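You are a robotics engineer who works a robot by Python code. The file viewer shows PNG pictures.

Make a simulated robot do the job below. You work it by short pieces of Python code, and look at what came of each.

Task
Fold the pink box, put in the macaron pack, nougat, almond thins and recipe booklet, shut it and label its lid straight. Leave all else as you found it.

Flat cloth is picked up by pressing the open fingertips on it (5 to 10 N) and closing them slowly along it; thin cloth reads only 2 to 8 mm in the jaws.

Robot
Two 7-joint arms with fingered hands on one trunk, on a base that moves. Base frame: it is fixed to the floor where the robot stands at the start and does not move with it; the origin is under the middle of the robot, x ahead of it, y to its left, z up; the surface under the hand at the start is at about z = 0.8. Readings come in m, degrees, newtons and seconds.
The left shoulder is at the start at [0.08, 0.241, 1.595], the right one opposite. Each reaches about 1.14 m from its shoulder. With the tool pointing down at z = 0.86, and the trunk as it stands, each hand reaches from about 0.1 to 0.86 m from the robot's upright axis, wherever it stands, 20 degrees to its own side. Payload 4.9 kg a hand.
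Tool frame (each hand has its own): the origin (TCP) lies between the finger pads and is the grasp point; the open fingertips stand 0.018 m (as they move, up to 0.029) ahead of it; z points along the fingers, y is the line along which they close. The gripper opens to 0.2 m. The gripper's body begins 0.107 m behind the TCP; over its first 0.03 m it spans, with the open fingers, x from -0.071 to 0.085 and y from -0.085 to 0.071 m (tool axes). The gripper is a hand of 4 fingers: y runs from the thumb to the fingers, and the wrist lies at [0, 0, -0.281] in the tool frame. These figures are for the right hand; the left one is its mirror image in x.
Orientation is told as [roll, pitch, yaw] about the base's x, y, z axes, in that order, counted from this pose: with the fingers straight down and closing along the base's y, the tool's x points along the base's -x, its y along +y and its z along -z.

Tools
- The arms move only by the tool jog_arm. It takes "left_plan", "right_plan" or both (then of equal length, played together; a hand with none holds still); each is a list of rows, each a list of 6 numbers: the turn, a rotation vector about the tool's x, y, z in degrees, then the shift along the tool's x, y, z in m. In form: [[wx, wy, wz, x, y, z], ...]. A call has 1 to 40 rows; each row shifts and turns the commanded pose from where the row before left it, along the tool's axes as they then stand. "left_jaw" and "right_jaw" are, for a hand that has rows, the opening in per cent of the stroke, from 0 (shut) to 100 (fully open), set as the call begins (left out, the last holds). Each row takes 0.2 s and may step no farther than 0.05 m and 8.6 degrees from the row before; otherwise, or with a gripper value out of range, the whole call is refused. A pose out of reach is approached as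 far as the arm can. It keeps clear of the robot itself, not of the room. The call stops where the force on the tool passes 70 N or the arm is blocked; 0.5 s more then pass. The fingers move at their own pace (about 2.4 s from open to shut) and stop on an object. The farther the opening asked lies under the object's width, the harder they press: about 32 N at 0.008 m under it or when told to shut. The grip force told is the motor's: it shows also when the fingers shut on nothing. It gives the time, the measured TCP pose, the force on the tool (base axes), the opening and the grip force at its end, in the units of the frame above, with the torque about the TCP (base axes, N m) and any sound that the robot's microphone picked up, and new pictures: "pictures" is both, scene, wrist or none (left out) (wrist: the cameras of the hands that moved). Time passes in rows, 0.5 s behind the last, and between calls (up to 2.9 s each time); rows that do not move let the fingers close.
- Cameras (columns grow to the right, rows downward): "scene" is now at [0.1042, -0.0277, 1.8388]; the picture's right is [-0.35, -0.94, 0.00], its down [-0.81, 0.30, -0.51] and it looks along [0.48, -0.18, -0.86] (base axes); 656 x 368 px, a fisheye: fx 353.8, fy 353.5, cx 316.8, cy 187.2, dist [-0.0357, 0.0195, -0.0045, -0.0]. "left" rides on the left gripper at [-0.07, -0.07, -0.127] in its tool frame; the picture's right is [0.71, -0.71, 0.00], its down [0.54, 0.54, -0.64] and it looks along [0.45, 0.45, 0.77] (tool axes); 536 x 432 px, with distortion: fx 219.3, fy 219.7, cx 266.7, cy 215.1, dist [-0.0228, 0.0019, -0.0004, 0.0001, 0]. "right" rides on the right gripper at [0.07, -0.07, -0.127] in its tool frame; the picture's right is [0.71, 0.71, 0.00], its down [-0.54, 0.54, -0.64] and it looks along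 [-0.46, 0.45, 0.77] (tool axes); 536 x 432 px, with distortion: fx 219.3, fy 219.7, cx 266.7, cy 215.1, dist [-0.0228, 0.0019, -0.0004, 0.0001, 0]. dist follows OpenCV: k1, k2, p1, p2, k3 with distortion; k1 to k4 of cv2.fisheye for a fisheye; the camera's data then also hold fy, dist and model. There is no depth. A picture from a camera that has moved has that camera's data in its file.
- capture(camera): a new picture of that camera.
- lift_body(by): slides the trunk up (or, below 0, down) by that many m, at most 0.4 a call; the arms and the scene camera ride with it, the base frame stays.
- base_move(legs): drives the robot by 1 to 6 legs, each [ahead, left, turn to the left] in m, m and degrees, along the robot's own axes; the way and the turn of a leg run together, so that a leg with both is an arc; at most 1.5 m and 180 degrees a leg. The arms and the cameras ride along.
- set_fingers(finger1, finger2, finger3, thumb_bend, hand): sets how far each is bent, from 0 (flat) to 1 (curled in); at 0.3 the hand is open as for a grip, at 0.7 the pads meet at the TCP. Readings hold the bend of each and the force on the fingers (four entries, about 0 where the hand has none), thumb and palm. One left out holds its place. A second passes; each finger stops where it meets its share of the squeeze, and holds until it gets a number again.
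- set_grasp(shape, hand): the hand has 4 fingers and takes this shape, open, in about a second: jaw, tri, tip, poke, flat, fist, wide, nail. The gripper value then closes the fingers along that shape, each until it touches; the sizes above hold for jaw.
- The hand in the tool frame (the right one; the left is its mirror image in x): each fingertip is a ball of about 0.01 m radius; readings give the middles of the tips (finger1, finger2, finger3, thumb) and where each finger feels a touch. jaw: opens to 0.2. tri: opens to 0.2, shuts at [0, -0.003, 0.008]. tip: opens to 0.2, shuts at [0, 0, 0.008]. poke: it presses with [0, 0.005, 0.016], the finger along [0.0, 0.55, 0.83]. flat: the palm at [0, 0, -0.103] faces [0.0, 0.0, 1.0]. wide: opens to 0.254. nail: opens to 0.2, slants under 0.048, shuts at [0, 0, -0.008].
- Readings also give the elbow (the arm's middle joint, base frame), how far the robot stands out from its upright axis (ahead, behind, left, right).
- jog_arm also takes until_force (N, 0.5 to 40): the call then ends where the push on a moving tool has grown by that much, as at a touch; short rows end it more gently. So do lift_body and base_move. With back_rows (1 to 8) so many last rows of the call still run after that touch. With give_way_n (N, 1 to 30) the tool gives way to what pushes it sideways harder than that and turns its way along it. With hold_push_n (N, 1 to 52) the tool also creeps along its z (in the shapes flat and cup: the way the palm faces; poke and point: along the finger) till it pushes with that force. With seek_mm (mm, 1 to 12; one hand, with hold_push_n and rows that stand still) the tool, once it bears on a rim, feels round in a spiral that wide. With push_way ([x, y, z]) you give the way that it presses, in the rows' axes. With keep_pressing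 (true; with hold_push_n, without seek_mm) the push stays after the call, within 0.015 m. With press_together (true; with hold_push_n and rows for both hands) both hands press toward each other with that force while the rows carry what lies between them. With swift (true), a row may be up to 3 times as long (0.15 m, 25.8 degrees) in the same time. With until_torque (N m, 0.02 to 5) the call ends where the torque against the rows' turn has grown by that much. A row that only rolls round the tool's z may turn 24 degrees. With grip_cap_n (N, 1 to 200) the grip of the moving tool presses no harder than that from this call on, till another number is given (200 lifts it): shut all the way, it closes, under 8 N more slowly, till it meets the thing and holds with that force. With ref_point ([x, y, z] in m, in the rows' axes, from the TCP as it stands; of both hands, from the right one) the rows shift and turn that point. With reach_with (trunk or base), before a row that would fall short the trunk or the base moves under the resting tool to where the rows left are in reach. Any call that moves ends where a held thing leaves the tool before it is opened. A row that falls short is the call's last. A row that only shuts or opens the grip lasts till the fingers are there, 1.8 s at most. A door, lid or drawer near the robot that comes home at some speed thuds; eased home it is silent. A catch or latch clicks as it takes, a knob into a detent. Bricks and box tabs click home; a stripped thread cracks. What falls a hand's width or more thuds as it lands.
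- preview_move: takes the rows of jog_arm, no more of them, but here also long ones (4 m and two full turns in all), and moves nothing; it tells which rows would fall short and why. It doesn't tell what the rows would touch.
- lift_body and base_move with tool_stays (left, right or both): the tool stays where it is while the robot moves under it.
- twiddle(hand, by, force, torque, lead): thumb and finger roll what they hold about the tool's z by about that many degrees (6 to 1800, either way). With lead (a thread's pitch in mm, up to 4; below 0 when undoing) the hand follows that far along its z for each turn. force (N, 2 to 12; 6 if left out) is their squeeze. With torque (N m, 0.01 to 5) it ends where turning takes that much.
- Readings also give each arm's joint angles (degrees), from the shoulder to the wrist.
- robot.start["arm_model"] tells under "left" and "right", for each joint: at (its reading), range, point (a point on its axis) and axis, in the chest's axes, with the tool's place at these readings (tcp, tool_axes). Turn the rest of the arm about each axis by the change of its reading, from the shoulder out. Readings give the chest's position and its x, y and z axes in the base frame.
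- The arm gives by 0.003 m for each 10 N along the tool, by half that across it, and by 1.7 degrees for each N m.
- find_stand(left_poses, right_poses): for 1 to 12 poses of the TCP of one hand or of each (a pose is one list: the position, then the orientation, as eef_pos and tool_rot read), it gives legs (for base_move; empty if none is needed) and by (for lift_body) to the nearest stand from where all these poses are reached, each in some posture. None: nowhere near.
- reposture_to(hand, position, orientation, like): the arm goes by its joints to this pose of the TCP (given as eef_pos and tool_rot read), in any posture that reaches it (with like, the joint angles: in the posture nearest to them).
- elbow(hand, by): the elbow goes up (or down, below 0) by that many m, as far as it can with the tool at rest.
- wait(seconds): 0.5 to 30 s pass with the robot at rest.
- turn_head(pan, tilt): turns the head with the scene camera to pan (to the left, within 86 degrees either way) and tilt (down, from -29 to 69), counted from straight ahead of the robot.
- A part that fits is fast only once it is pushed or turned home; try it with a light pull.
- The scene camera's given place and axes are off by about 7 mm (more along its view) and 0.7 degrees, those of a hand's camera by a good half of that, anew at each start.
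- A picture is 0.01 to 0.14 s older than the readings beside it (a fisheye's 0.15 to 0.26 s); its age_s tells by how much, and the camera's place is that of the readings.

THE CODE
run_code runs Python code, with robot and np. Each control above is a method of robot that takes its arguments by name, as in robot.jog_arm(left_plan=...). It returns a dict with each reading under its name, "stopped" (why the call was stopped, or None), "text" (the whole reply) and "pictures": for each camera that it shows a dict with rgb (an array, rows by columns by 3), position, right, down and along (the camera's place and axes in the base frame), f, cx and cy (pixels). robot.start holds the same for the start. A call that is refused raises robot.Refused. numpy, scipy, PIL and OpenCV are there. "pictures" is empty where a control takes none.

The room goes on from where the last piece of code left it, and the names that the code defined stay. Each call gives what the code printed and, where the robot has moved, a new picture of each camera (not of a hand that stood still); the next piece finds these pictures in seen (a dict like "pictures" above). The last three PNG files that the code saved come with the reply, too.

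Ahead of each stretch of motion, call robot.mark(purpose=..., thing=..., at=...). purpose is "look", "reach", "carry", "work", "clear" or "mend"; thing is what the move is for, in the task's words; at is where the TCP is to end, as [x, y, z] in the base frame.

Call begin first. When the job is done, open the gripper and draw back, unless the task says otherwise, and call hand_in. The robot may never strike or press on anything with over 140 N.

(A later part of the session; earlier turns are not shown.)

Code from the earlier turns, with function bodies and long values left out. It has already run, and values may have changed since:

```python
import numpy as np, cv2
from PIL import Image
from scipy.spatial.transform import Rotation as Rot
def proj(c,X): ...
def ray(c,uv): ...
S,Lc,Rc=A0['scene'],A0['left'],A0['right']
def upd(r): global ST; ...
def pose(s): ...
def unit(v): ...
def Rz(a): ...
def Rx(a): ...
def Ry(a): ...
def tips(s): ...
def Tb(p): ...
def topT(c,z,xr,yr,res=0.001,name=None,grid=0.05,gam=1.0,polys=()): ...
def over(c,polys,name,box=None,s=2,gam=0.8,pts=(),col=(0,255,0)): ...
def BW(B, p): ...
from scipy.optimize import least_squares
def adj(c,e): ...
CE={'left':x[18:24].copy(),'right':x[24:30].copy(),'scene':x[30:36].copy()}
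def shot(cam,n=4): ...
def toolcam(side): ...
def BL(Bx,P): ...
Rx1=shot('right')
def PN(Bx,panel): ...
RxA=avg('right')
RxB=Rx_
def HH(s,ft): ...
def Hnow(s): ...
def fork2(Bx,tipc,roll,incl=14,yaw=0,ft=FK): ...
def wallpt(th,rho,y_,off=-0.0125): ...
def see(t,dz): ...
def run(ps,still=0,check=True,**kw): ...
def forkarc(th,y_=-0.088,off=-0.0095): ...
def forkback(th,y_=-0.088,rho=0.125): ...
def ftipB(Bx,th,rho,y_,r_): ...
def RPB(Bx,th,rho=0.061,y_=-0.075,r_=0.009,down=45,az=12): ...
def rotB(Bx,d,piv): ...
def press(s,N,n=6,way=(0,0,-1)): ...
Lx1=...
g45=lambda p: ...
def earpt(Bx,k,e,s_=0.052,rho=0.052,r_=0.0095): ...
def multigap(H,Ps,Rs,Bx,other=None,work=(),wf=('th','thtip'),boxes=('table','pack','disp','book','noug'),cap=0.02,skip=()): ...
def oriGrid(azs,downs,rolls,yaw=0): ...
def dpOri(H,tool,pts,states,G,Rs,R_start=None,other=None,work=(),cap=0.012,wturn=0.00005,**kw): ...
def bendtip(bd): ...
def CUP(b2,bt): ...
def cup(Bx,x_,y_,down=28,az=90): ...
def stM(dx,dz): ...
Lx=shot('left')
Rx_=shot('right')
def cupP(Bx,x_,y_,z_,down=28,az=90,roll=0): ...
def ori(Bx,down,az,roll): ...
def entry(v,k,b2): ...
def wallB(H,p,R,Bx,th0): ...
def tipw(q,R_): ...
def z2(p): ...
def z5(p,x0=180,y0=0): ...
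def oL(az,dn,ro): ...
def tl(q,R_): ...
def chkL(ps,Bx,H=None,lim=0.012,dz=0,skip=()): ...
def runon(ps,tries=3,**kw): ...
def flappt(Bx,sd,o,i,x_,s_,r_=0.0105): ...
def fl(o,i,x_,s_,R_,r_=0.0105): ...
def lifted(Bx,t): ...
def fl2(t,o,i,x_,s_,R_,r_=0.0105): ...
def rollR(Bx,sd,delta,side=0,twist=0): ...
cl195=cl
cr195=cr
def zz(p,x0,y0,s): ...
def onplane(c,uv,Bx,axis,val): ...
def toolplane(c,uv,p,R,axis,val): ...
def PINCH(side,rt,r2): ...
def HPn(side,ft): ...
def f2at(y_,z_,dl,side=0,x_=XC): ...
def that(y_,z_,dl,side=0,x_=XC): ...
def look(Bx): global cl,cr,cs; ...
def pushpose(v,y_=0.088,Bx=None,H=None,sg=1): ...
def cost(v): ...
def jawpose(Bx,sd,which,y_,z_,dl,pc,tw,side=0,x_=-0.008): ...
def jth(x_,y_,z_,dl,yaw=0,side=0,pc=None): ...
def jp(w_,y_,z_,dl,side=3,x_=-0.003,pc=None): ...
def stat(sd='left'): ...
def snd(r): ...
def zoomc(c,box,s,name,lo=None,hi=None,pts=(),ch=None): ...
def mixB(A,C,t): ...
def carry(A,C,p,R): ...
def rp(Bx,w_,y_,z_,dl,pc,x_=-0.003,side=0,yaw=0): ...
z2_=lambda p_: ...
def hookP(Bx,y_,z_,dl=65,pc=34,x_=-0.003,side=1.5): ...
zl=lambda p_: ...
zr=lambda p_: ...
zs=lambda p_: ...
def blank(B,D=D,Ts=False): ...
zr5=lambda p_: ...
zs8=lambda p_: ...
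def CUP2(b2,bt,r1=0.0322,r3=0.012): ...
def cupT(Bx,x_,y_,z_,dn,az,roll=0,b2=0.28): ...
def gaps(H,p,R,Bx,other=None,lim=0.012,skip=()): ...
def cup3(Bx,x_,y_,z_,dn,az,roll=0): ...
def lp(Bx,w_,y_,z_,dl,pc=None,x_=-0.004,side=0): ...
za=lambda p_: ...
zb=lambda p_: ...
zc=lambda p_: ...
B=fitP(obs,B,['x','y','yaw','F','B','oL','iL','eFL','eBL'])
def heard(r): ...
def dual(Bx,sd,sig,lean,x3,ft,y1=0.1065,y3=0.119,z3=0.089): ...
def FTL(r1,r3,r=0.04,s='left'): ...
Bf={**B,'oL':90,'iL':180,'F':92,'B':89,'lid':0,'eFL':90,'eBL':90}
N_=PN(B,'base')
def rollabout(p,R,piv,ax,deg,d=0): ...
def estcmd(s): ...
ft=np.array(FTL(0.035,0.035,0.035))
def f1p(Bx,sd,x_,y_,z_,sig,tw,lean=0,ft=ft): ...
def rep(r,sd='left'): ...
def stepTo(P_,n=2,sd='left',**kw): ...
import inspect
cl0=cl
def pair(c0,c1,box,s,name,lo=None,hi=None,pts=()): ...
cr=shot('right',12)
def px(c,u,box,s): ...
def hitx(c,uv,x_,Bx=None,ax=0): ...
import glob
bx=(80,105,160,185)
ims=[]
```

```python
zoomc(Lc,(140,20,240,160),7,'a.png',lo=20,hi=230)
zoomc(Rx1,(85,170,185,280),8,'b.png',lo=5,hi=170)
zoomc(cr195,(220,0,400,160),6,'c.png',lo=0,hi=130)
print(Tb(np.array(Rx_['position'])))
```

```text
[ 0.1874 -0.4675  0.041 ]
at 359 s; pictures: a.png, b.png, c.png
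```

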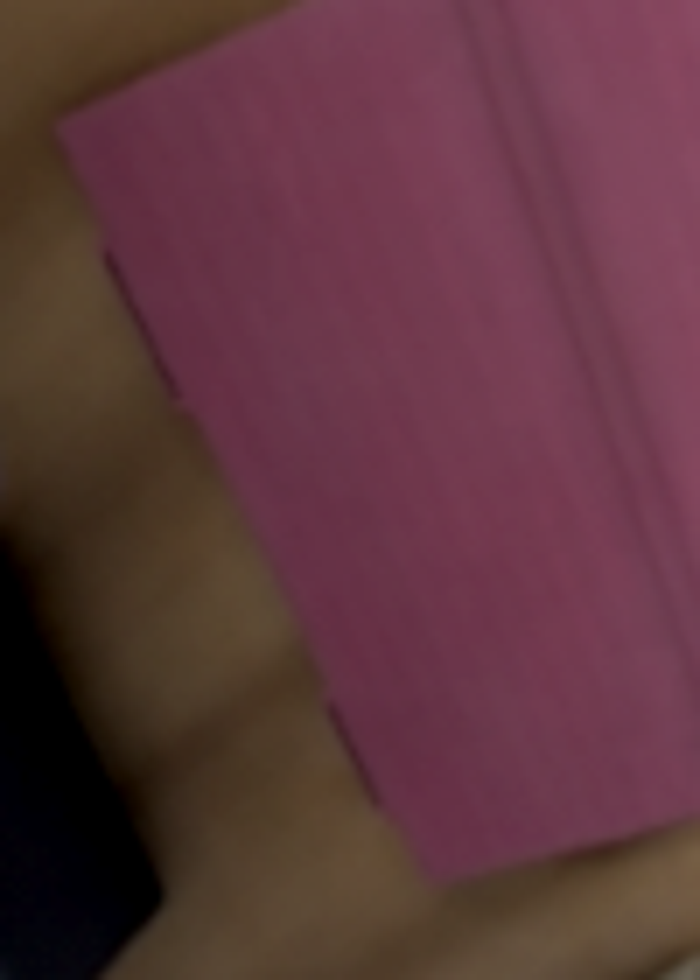

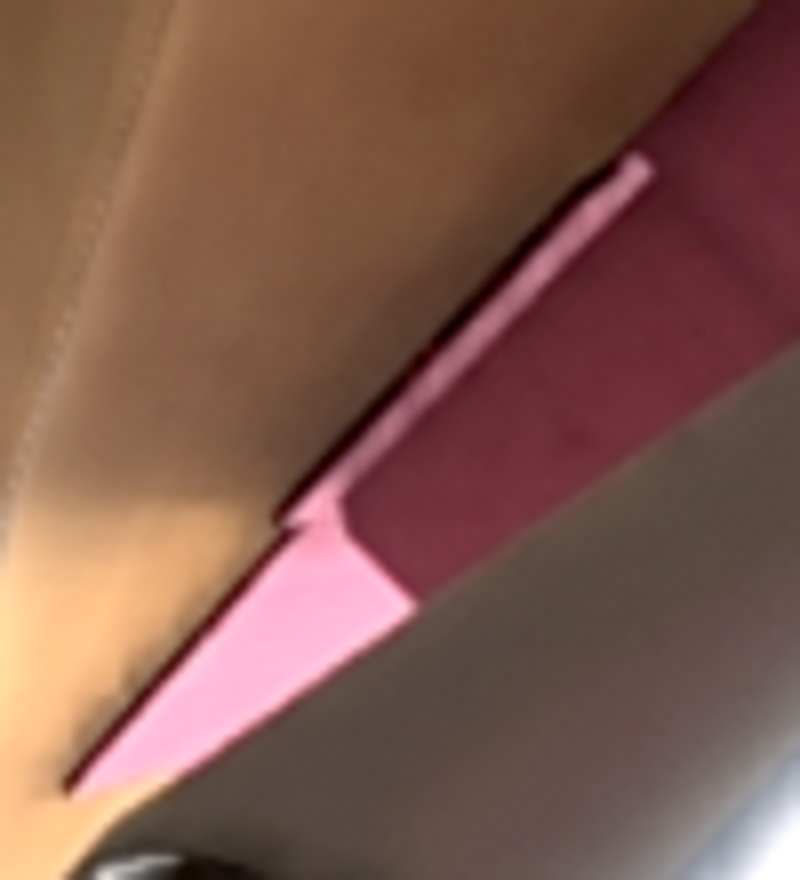

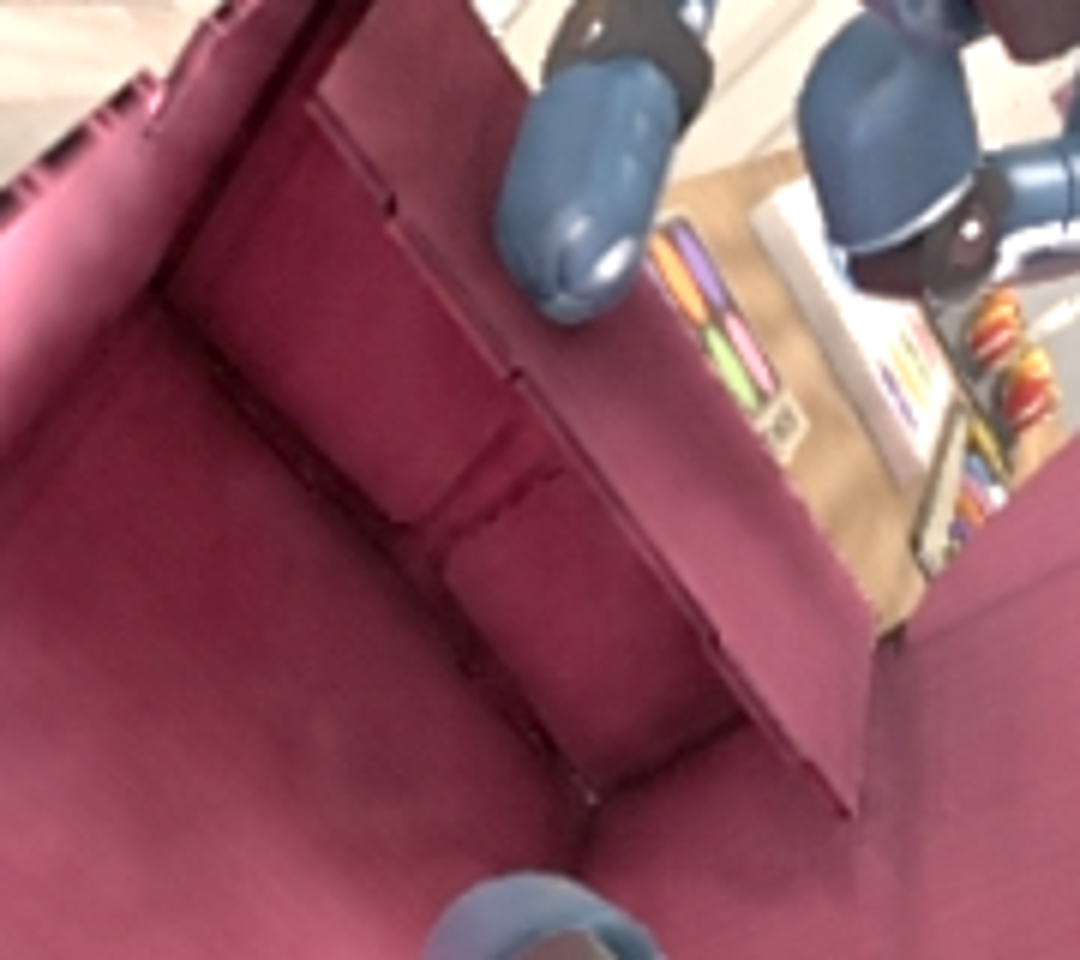

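```python
Pa,_=dual(B,'L',35,-4,0.056,ft,y1=0.131,y3=0.134,z3=0.078)
r=stepTo(Pa,5); stat(); 
def touches(r,sd='left'):
    p,R=pose(sd); print('touch',[None if t_ is None else BL(B,p+R@np.array(t_)).round(4).tolist() for t_ in r[sd+'_touch']])
touches(r)
cr0=cr; cr=shot('right',12); cl=shot('left',8)
def pair(c0,c1,box,s,name,lo=None,hi=None,ch=None):
    o_=[]
    for c in (c0,c1):
        zoomc(c,box,s,name,lo,hi,ch=ch); o_.append(np.array(Image.open(name)))
    Image.fromarray(np.hstack(o_)).save(name)
pair(cr0,cr,(245,20,385,150),5.5,'a.png',ch=0)
zoomc(cl,(90,110,190,200),9,'b.png',lo=5,hi=150)
```

```text
360.2 None f1 [-0.0001  0.1107  0.0463] f3 [0.057  0.1189 0.089 ] F [  8.4 -24.2  21.5] [24.2, 0.0, 15.8, 0.0, 0.1] other [-2.7 10.1 28.5] []
tips [[-0.0001, 0.1107, 0.0463], [0.0333, 0.0831, 0.0685], [0.057, 0.1189, 0.089], [0.026, 0.1524, 0.0692]]
ff [24.2, 0.0, 15.8, 0.0, 0.1, 0.0] w 0.0497
touch [[-0.0008, 0.1176, 0.0445], None, [0.0629, 0.1233, 0.0789], None]
at 360 s; pictures: scene, left, a.png, b.png
```

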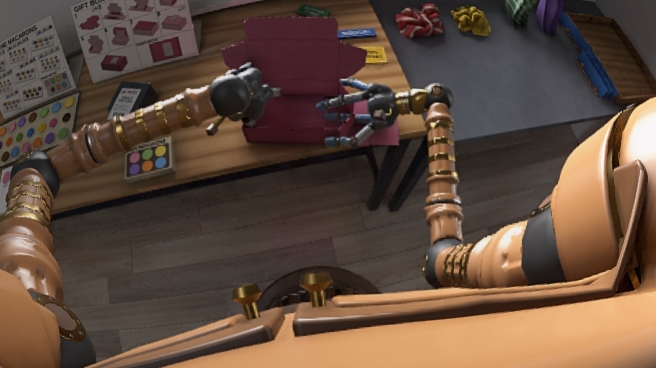

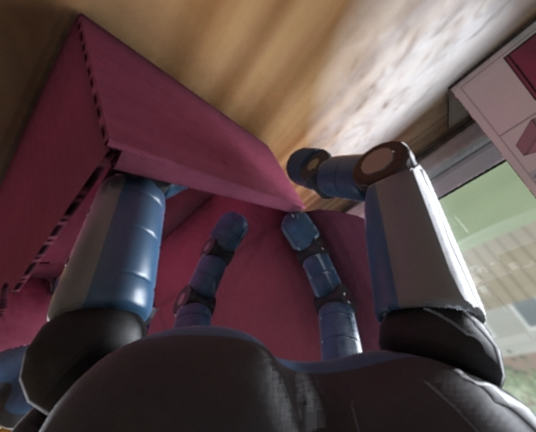

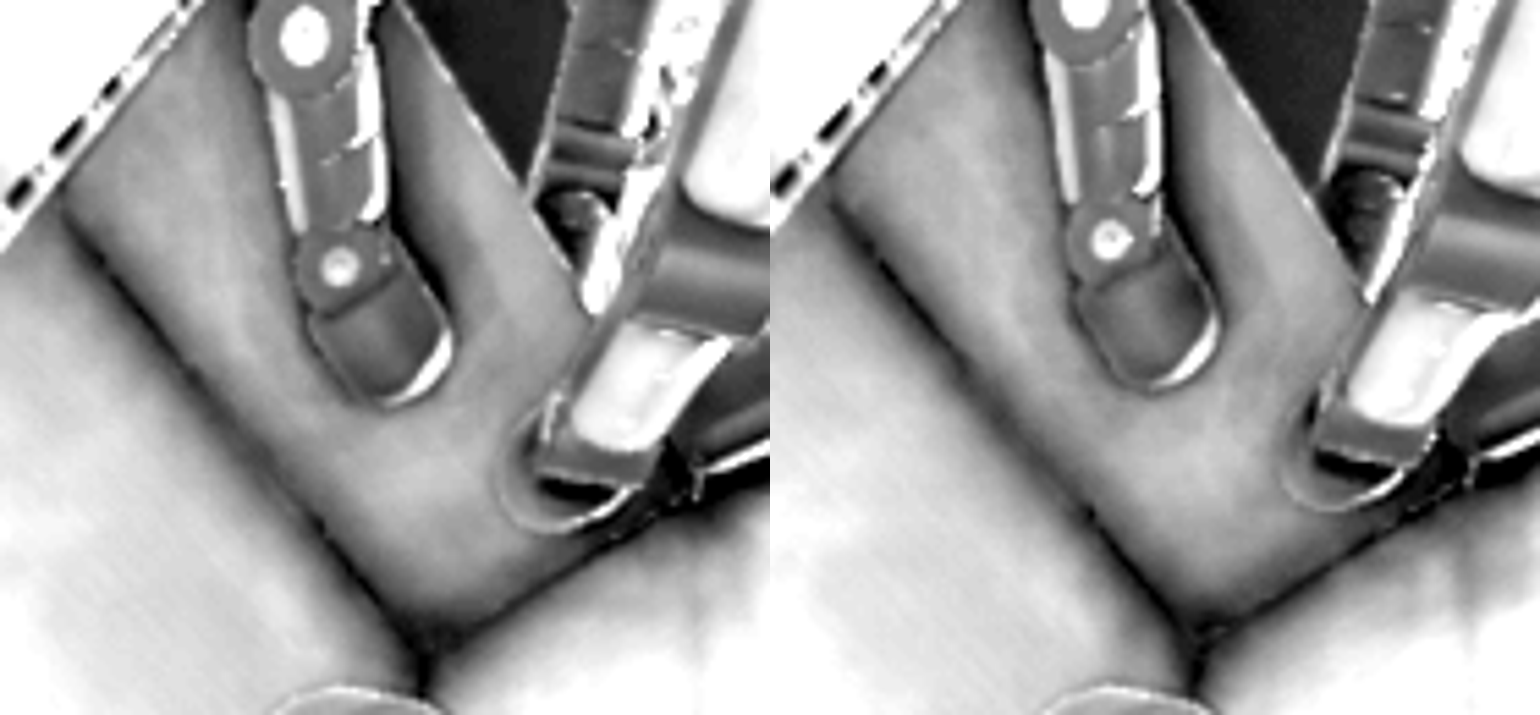

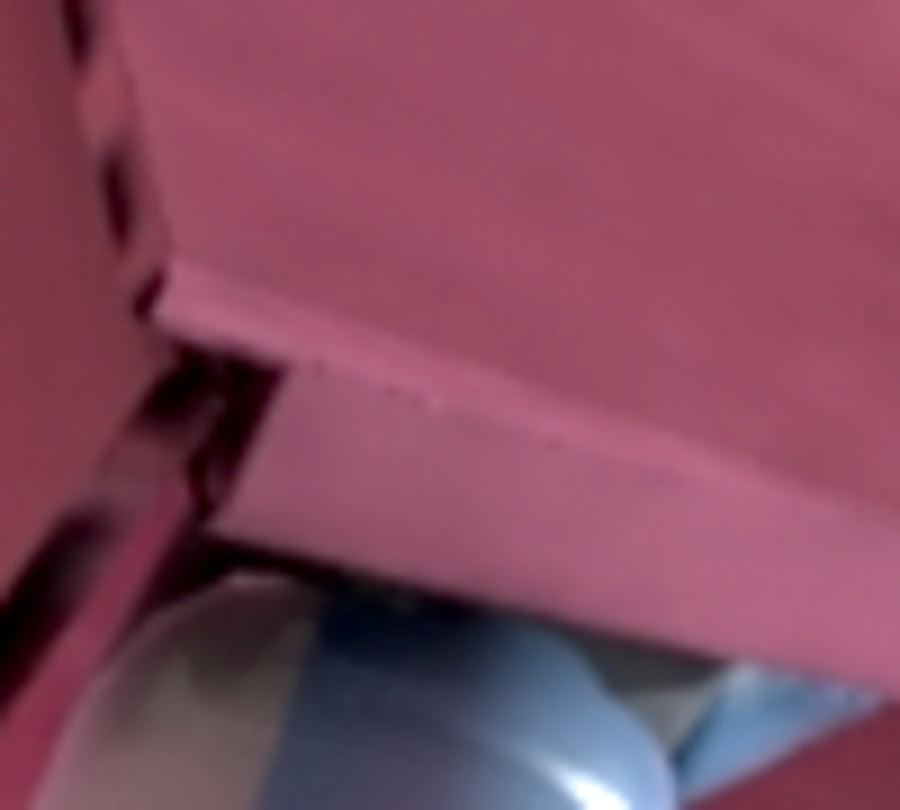

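```python
zoomc(cl,(0,0,160,160),6,'a.png',lo=5,hi=190)
zoomc(cl,(220,110,330,230),8,'b.png',lo=5,hi=220)
zoomc(cl,(0,140,130,330),6,'c.png',lo=5,hi=150)
```

```text
at 360 s; pictures: a.png, b.png, c.png
```

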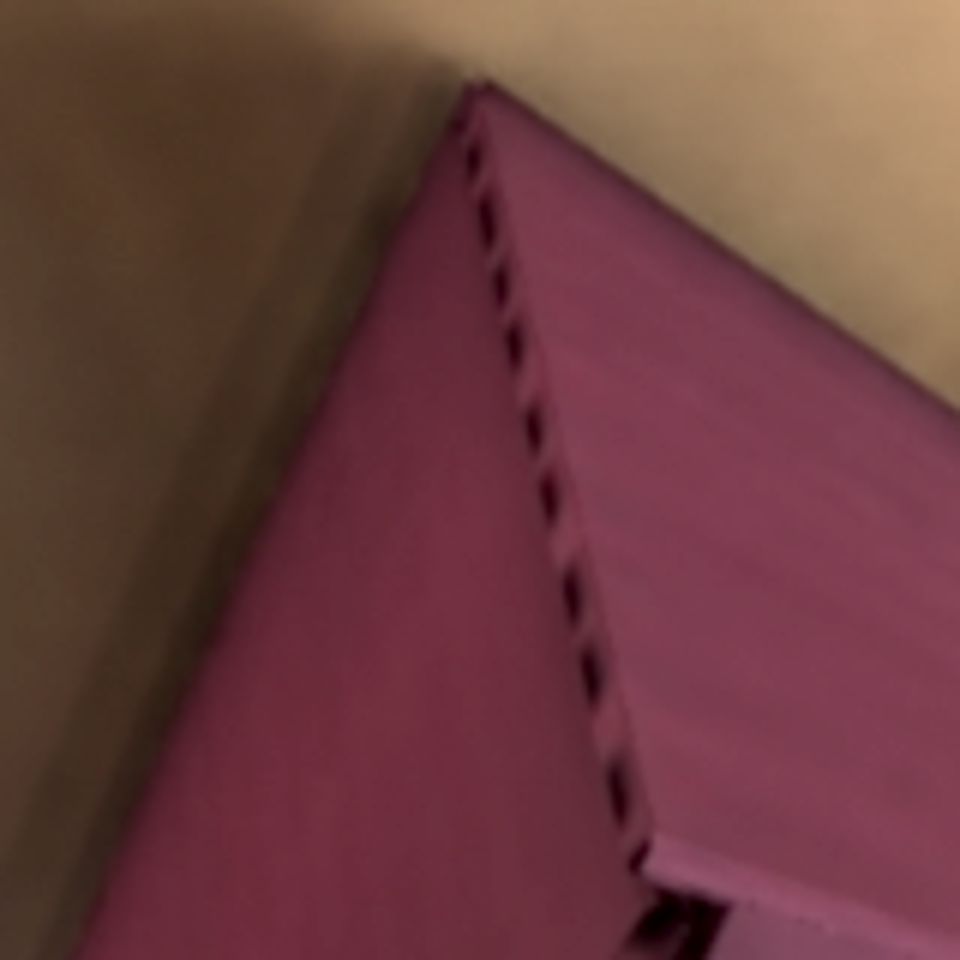

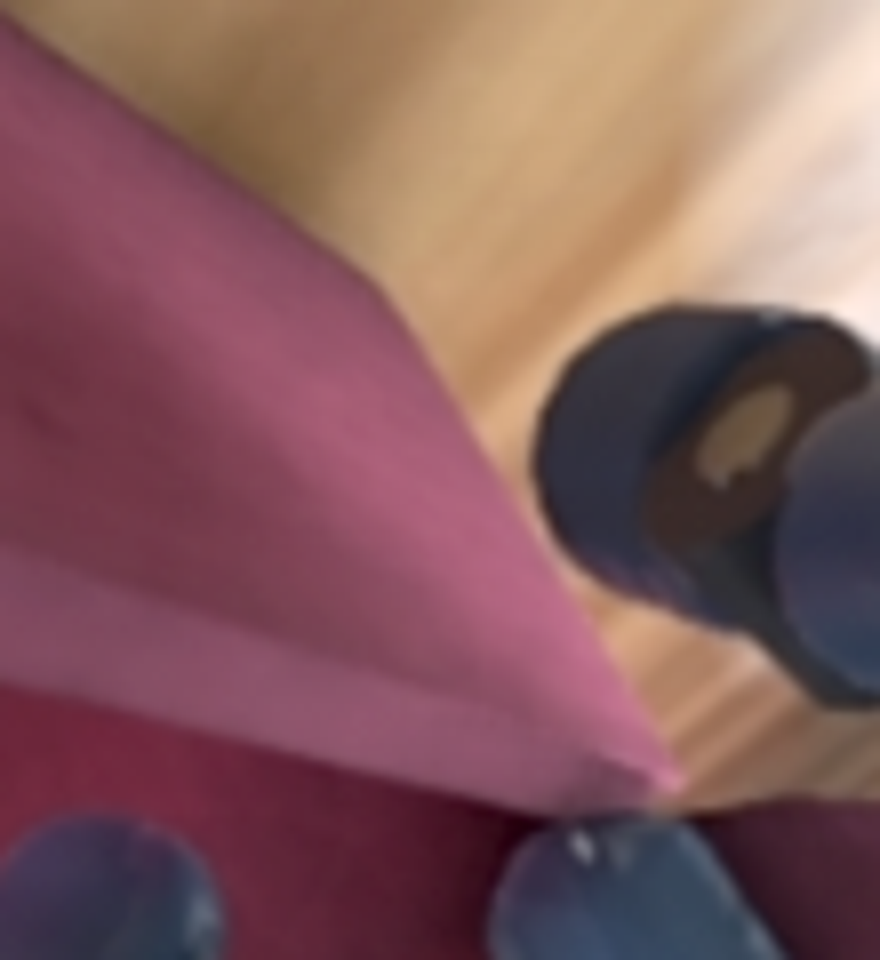

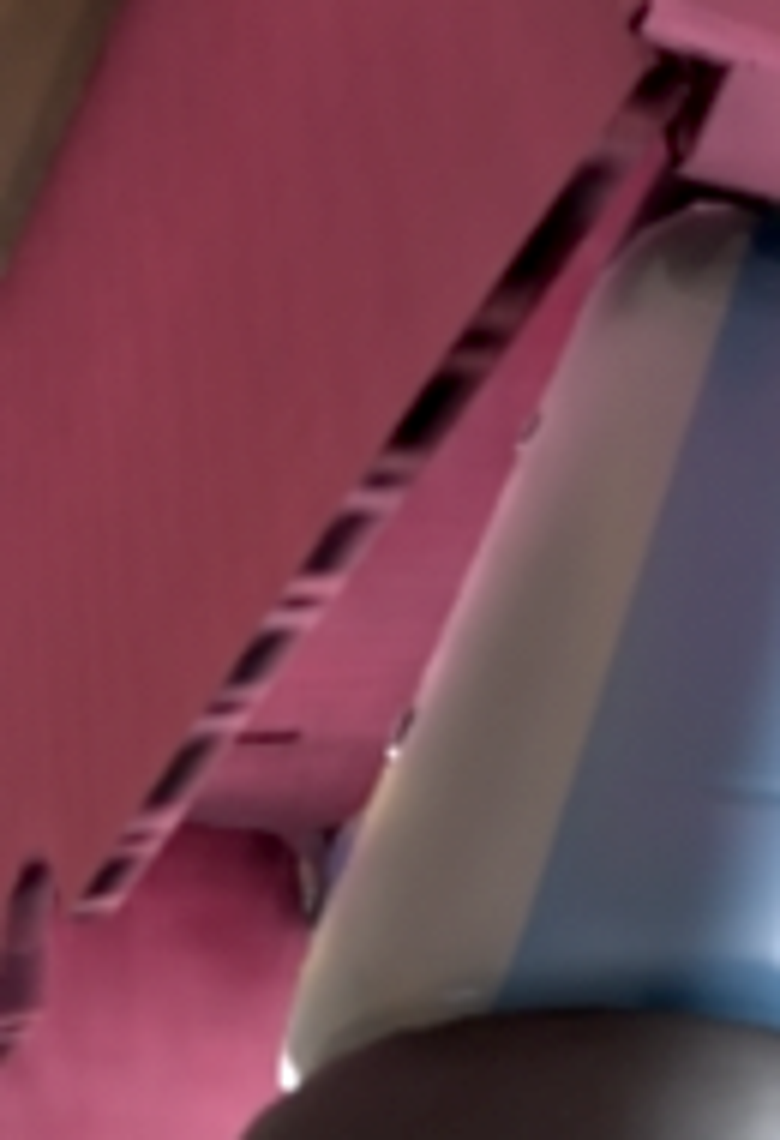

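```python
bA=(0,0,160,160); bB=(220,110,330,230); bC=(0,140,130,330)
U=[px(cl,(485,85),bA,6),px(cl,(652,835),bA,6),px(cl,(683,780),bB,8),px(cl,(378,283),bB,8)]
Lb=[px(cl,(455,115),bA,6),px(cl,(80,955),bA,6),px(cl,(5,280),bC,6)]
Lt=[px(cl,(655,62),bC,6),px(cl,(380,455),bC,6),px(cl,(80,900),bC,6)]
N0=PN(B,'base'); O0=BW(B,[0,0,0])
def mkT(v):
    R_=N0@Rot.from_rotvec(v[3:6]).as_matrix(); c_=np.array([0,0.125,0.04]); return (lambda q:O0+N0@(c_+v[:3])+R_@(np.array(q)-c_)),(lambda w:R_.T@(np.array(w)-O0-N0@(c_+v[:3]))+c_)
def dl_(c,u,A_,B_):
    o=np.array(c['position']); n=unit(np.cross(A_-o,B_-o)); d=unit(np.array(ray(c,np.array(u))).ravel()); return 219*(n@d)
def resf(v):
    T_,Ti=mkT(v); lo,lf,ho_,h_=v[6:10]
    top_=lambda x_:[x_,0.127+ho_*np.sin(lo),ho_*np.cos(lo)]
    Q_=[[-0.081,0.127,0],top_(-0.081),top_(0.081),[0.081,0.127,0]]
    e=[(proj(cl,T_(q))-u).ravel() for q,u in zip(Q_,U)]
    e.append([dl_(cl,u,T_([-0.0825,0.1,0]),T_([-0.0825,0,0])) for u in Lb])
    xf=-0.0825+h_*np.sin(lf); e.append([dl_(cl,u,T_([xf,0.1,h_*np.cos(lf)]),T_([xf,0,h_*np.cos(lf)])) for u in Lt])
    e.append([(ho_-0.0785)/0.004,(h_-0.0753)/0.002,v[3]/0.02,v[4]/0.02])
    return np.concatenate(e)
so=least_squares(resf,[0,0,0,0,0,0,0,0,0.0785,0.0753],x_scale=0.01); v=so.x
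print((v[:3]*1000).round(1),np.degrees(v[3:8]).round(2),v[8:].round(4),so.fun.round(1))
T_,Ti=mkT(v); p,R=pose('left')
for t_ in r['left_touch']:
    if t_ is not None: print('touch',Ti(p+R@np.array(t_)).round(4))
print('tips',[Ti(q).round(4).tolist() for q in tips('left')])
o=Ti(cl['position']); 
def hit2(u,x_,ax=0):
    d=Ti(np.array(cl['position'])+np.array(ray(cl,np.array(u))).ravel())-o; return o+d*(x_-o[ax])/d[ax]
bx=(90,110,190,200)
for nm,u in (('strip out',(290,368)),('strip in',(207,528))): print(nm,[hit2(px(cl,u,bx,9),x_).round(4).tolist() for x_ in (-0.0745,-0.077)])
# inner edge of strip, far point
print([hit2(px(cl,(520,812),bB,8),z_,2).round(4).tolist() for z_ in (0.078,0.080,0.082)])
print(np.array(cl['position']),R.T@(np.array(cl['position'])-p))
```

```text
[ 2.1  0.6 -8.1] [ 0.65 -0.86  0.75  1.21  4.47] [0.0807 0.0753] [ 0.2  0.1  0.2  0.  -0.3 -0.1  0.2  0.3 -0.9 -0.3  0.1 -0.4  0.2  0.4
  0.5  0.   0.6 -0.8]
touch [-0.0028  0.1172  0.0528]
touch [0.0615 0.1225 0.0861]
tips [[-0.0021, 0.1104, 0.0547], [0.0312, 0.0826, 0.0767], [0.0557, 0.1182, 0.0963], [0.0248, 0.152, 0.0767]]
strip out [[-0.0745, 0.1238, 0.0781], [-0.077, 0.1276, 0.0827]]
strip in [[-0.0745, 0.1163, 0.08], [-0.077, 0.1206, 0.0845]]
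[[0.0665, 0.1146, 0.078], [0.0611, 0.1166, 0.08], [0.0558, 0.1185, 0.082]]
[ 0.4618 -0.0051  0.9385] [-0.0679 -0.0722 -0.1242]
at 360 s; pictures: none, as the robot has not moved
```

```python
def strip_(c,A_,B_,n=260,w=10,s=4):
    A_=np.array(A_,float); B_=np.array(B_,float); d=unit(B_-A_); nn=np.array([d[1],-d[0]])
    t=np.linspace(0,1,n); o=np.arange(-w,w+0.01,0.25)
    X=A_[0]+(B_-A_)[0]*t[None]+nn[0]*o[::-1,None]; Y=A_[1]+(B_-A_)[1]*t[None]+nn[1]*o[::-1,None]
    return cv2.remap(c['rgb'].astype(np.float32),X.astype(np.float32),Y.astype(np.float32),cv2.INTER_CUBIC)
cr=shot('right',30); print(cr['rgb'].dtype)
s1=strip_(cr,(253,53),(322,136)); s2=strip_(cr195,(244,47),(318,136))
def nrm(a_): return np.clip((a_-10)/(np.percentile(a_[...,0],95)-10),0,1)**0.7*255
im=np.vstack([nrm(s1),nrm(s2)]).astype(np.uint8)
Image.fromarray(im).resize((1300,im.shape[0]*5),Image.BICUBIC).save('a.png')
for nm,s_ in (('now',s1),('195',s2)):
    for a_,b_ in ((45,85),(115,150),(185,220)):
        print(nm,a_,s_[20:62:2,a_:b_,0].mean(1).round(0).astype(int).tolist())
        print('    g',s_[20:62:2,a_:b_,1].mean(1).round(0).astype(int).tolist())
```

```text
uint8
now 45 [47, 46, 44, 43, 42, 41, 39, 37, 34, 29, 25, 24, 26, 29, 32, 34, 35, 37, 39, 41, 43]
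    g [11, 10, 9, 9, 9, 9, 9, 9, 8, 6, 4, 3, 4, 6, 8, 8, 8, 9, 10, 11, 12]
now 115 [49, 48, 47, 45, 44, 43, 41, 39, 38, 37, 36, 35, 34, 35, 35, 36, 36, 38, 40, 42, 44]
    g [10, 10, 10, 9, 9, 9, 8, 8, 8, 8, 7, 7, 7, 8, 8, 9, 9, 10, 11, 12, 13]
now 185 [45, 44, 43, 42, 41, 40, 39, 37, 34, 30, 27, 25, 25, 28, 30, 32, 34, 36, 38, 41, 43]
    g [10, 9, 9, 8, 8, 8, 8, 8, 7, 6, 4, 3, 4, 6, 7, 8, 9, 10, 11, 12, 14]
195 45 [30, 28, 25, 22, 20, 19, 18, 18, 19, 19, 19, 19, 18, 19, 21, 24, 26, 27, 29, 30, 31]
    g [5, 4, 3, 2, 1, 1, 1, 2, 2, 2, 2, 1, 0, 1, 2, 4, 4, 4, 5, 5, 6]
195 115 [25, 24, 24, 23, 22, 20, 19, 19, 20, 22, 24, 25, 26, 27, 28, 30, 31, 33, 34, 36, 37]
    g [4, 4, 4, 4, 4, 3, 2, 3, 3, 4, 5, 6, 6, 6, 7, 7, 8, 8, 9, 9, 10]
195 185 [30, 27, 25, 24, 23, 23, 23, 23, 24, 23, 23, 25, 27, 29, 31, 33, 34, 35, 37, 38, 39]
    g [6, 5, 4, 4, 4, 4, 4, 4, 4, 3, 3, 4, 6, 7, 7, 8, 9, 9, 9, 10, 11]
at 360 s; pictures: a.png
```

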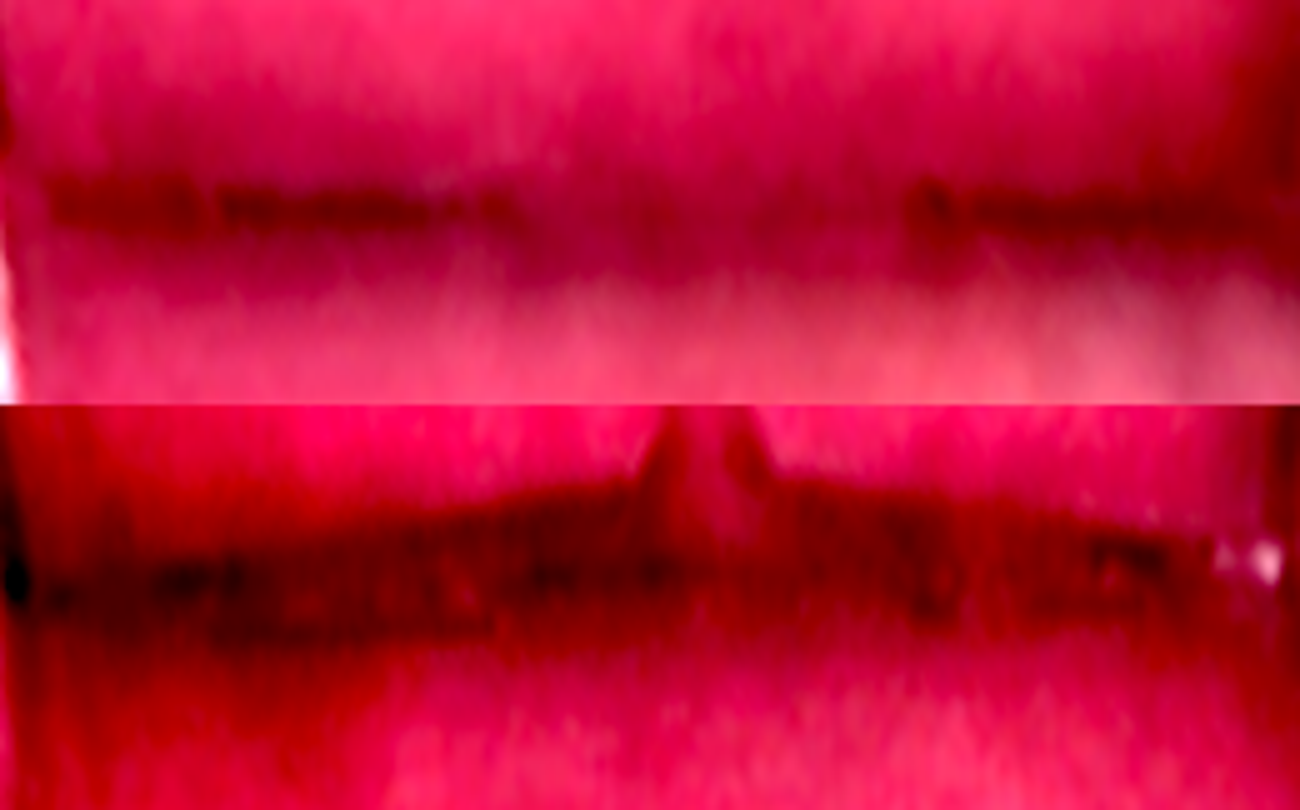

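```python
Pb,_=dual(B,'L',35,-4,0.057,ft,y1=0.117,y3=0.122,z3=0.087)
r=stepTo(Pb,3); touches(r)
r=upd(robot.set_fingers(thumb_bend=0.40,hand='right')); rep(r); print(r['right_bend'],r['right_finger forces'],r['right_force'])
cr0=cr; cr=shot('right',12); cl=shot('left',8)
pair(cr0,cr,(225,0,385,150),4.8,'a.png',ch=0)
zoomc(cl,(60,100,190,230),7,'b.png',lo=5,hi=150)
```

```text
361.3 None f1 [-0.001   0.1145  0.046 ] f3 [0.0474 0.1142 0.087 ] F [  3.8 -16.5   1.8] [16.3, 0.0, 0.1, 0.0, 0.1] other [-1.4  8.6 29. ] []
touch [[-0.0, 0.1201, 0.0448], None, None, None]
362.6 None f1 [0.     0.1124 0.0455] f3 [0.0577 0.1144 0.0875] F [  1.9 -12.1  -0.5] [12.7, 0.1, 0.2, 0.1, 0.0] other [ 2.3  8.5 28.8] []
[0.57, 0.37, 0.66, 0.4] [0.1, 3.8, 29.0, 0.0, 0.1, 0.0] [5.9, 6.6, 28.8]
at 363 s; pictures: scene, right, left, a.png, b.png
```

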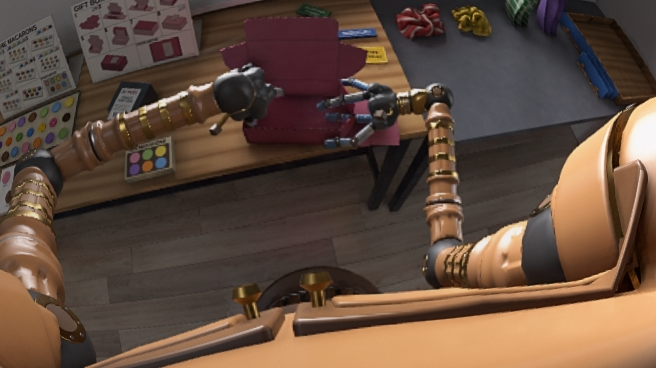

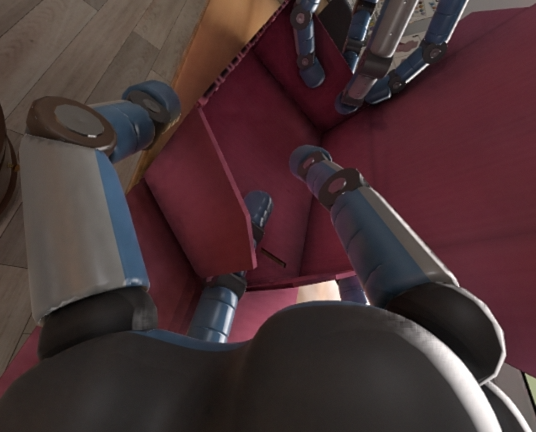

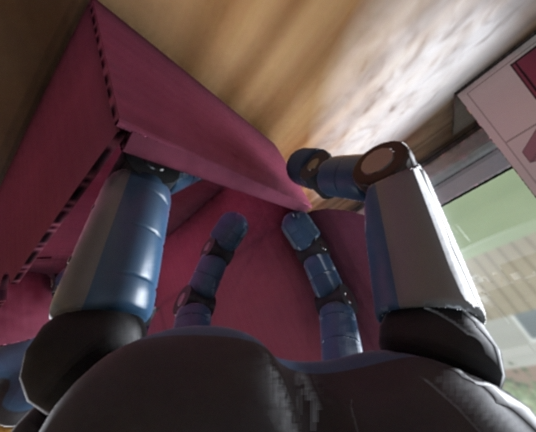

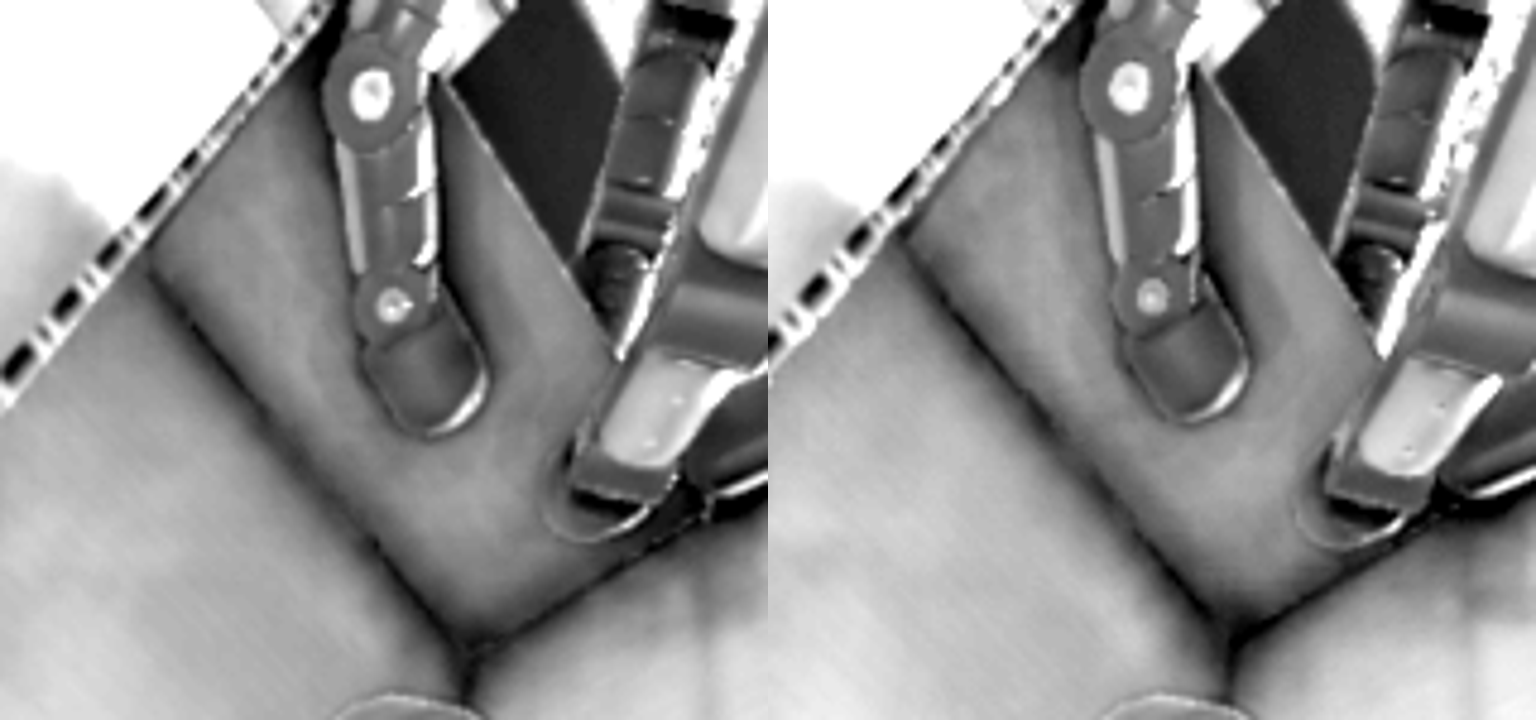

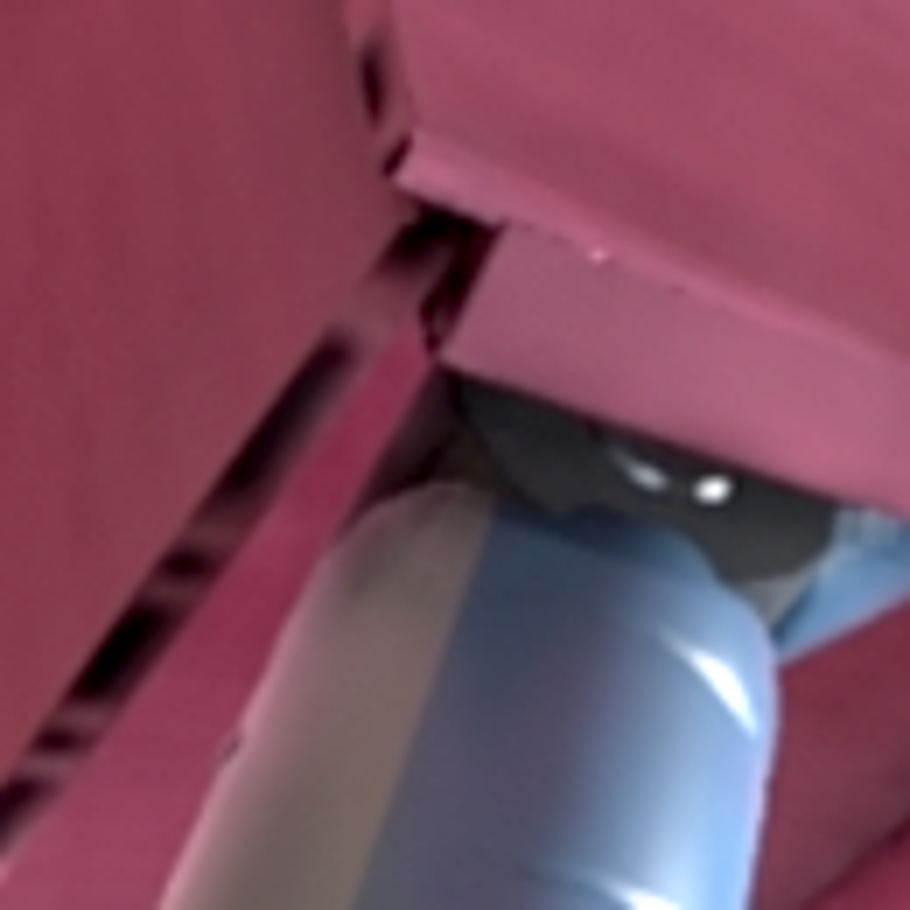

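```python
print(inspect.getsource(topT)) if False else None
c=adj(Lc,CE['left']) if 'adj' in globals() else Lc
def rect(c,O_,ex,ey,xr,yr,res=0.00025):
    xs=np.arange(*xr,res); ys=np.arange(*yr,res); X,Y=np.meshgrid(xs,ys)
    P_=O_+X[...,None]*ex+Y[...,None]*ey; uv=proj(c,P_.reshape(-1,3)).reshape(*X.shape,2).astype(np.float32)
    return cv2.remap(c['rgb'].astype(np.float32),uv[...,0],uv[...,1],cv2.INTER_CUBIC)
zt=0.8+0.0025+0.003
def on(c,u): 
    o=np.array(c['position']); d=np.array(ray(c,np.array(u,float))).ravel(); return o+d*(zt-o[2])/d[2]
bx=(140,20,240,160)
A_=on(c,px(c,(57,125),bx,7)); B_=on(c,px(c,(435,883),bx,7)); print(np.linalg.norm(A_-B_),c['position'])
ey=unit(B_-A_); ex=np.cross(ey,[0,0,1.]); 
if ex@(on(c,(300,80))-A_)<0: ex=-ex
im=rect(c,(A_+B_)/2,ex,ey,(-0.015,0.2),(-0.1,0.1))
g_=im[...,0]; Image.fromarray(np.clip((im-60)*1.6,0,255).astype(np.uint8)).save('a.png')
import matplotlib; matplotlib.use('Agg'); import matplotlib.pyplot as plt
fig,ax_=plt.subplots(3,1,figsize=(14,9)); xs=np.arange(-0.015,0.2,0.00025)*1000
for a_,lim in zip(ax_,((-10,10),(68,95),(150,180))):
    m_=(xs>lim[0])&(xs<lim[1])
    for nm,(y0,y1) in {'mid':(340,460),'tab1':(180,280),'tab2':(520,620)}.items(): a_.plot(xs[m_],(im[y0:y1,:,2] if lim[0]<0 else g_[y0:y1]).mean(0)[m_],label=nm)
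    a_.grid(); a_.legend()
fig.savefig('b.png')
```

```text
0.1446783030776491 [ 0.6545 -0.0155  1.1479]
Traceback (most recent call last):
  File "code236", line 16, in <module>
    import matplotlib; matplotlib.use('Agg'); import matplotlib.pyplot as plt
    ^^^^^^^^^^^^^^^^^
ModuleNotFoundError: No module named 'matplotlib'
at 363 s; pictures: a.png
```

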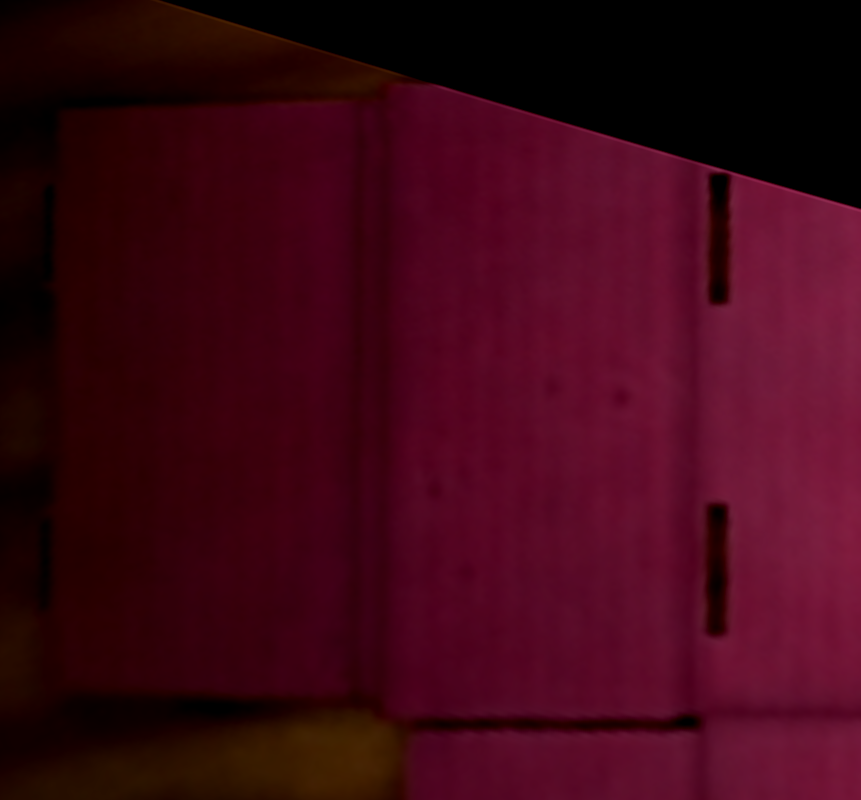

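```python
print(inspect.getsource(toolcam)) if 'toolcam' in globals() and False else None
p,R=pose('left'); tp=tips('left'); piv=tp[0]
def swing(P_,piv,az,tilt=0,lean=0):
    Q=Rz(az)@N_@Rx(lean)@Ry(tilt)@N_.T; return (piv+Q@(P_[0]-piv),Q@P_[1]),Q
def camat(c,P0_,P1_):
    Q=P1_[1]@P0_[1].T; d=dict(c); d['position']=P1_[0]+Q@(np.array(c['position'])-P0_[0])
    for k in ('right','down','along'): d[k]=Q@np.array(c[k])
    return d
ims=[]
for az,ti,le in ((30,0,0),(35,10,0),(25,10,10),(20,15,15)):
    P_,Q=swing((p,R),piv,az,ti,le); c=camat(cl,(p,R),P_)
    pts=[BW(B,[x_,y_,0.001]) for x_ in (-0.058,-0.026,0.026,0.058) for y_ in (0.117,)]
    bl=blank(Bf); over(c,{k:bl[k] for k in ('iL','F','oL')},'a.png',box=(0,0,400,330),s=2,gam=0.6,pts=pts); ims.append(np.array(Image.open('a.png')))
    print(az,ti,le,BL(B,c['position']).round(3),[BL(B,piv+Q@(t_-piv)).round(3).tolist() for t_ in tp])
Image.fromarray(np.vstack([np.hstack(ims[:2]),np.hstack(ims[2:])])).save('a.png')
```

```text
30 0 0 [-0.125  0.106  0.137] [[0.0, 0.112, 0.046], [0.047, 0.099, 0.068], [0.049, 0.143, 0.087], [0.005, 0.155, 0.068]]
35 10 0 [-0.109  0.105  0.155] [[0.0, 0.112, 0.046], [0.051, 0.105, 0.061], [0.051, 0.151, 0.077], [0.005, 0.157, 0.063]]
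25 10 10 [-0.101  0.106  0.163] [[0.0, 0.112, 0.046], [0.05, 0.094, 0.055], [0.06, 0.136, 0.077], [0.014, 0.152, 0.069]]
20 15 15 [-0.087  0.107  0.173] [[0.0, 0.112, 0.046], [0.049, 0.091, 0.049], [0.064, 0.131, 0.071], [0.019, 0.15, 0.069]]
at 363 s; pictures: a.png
```

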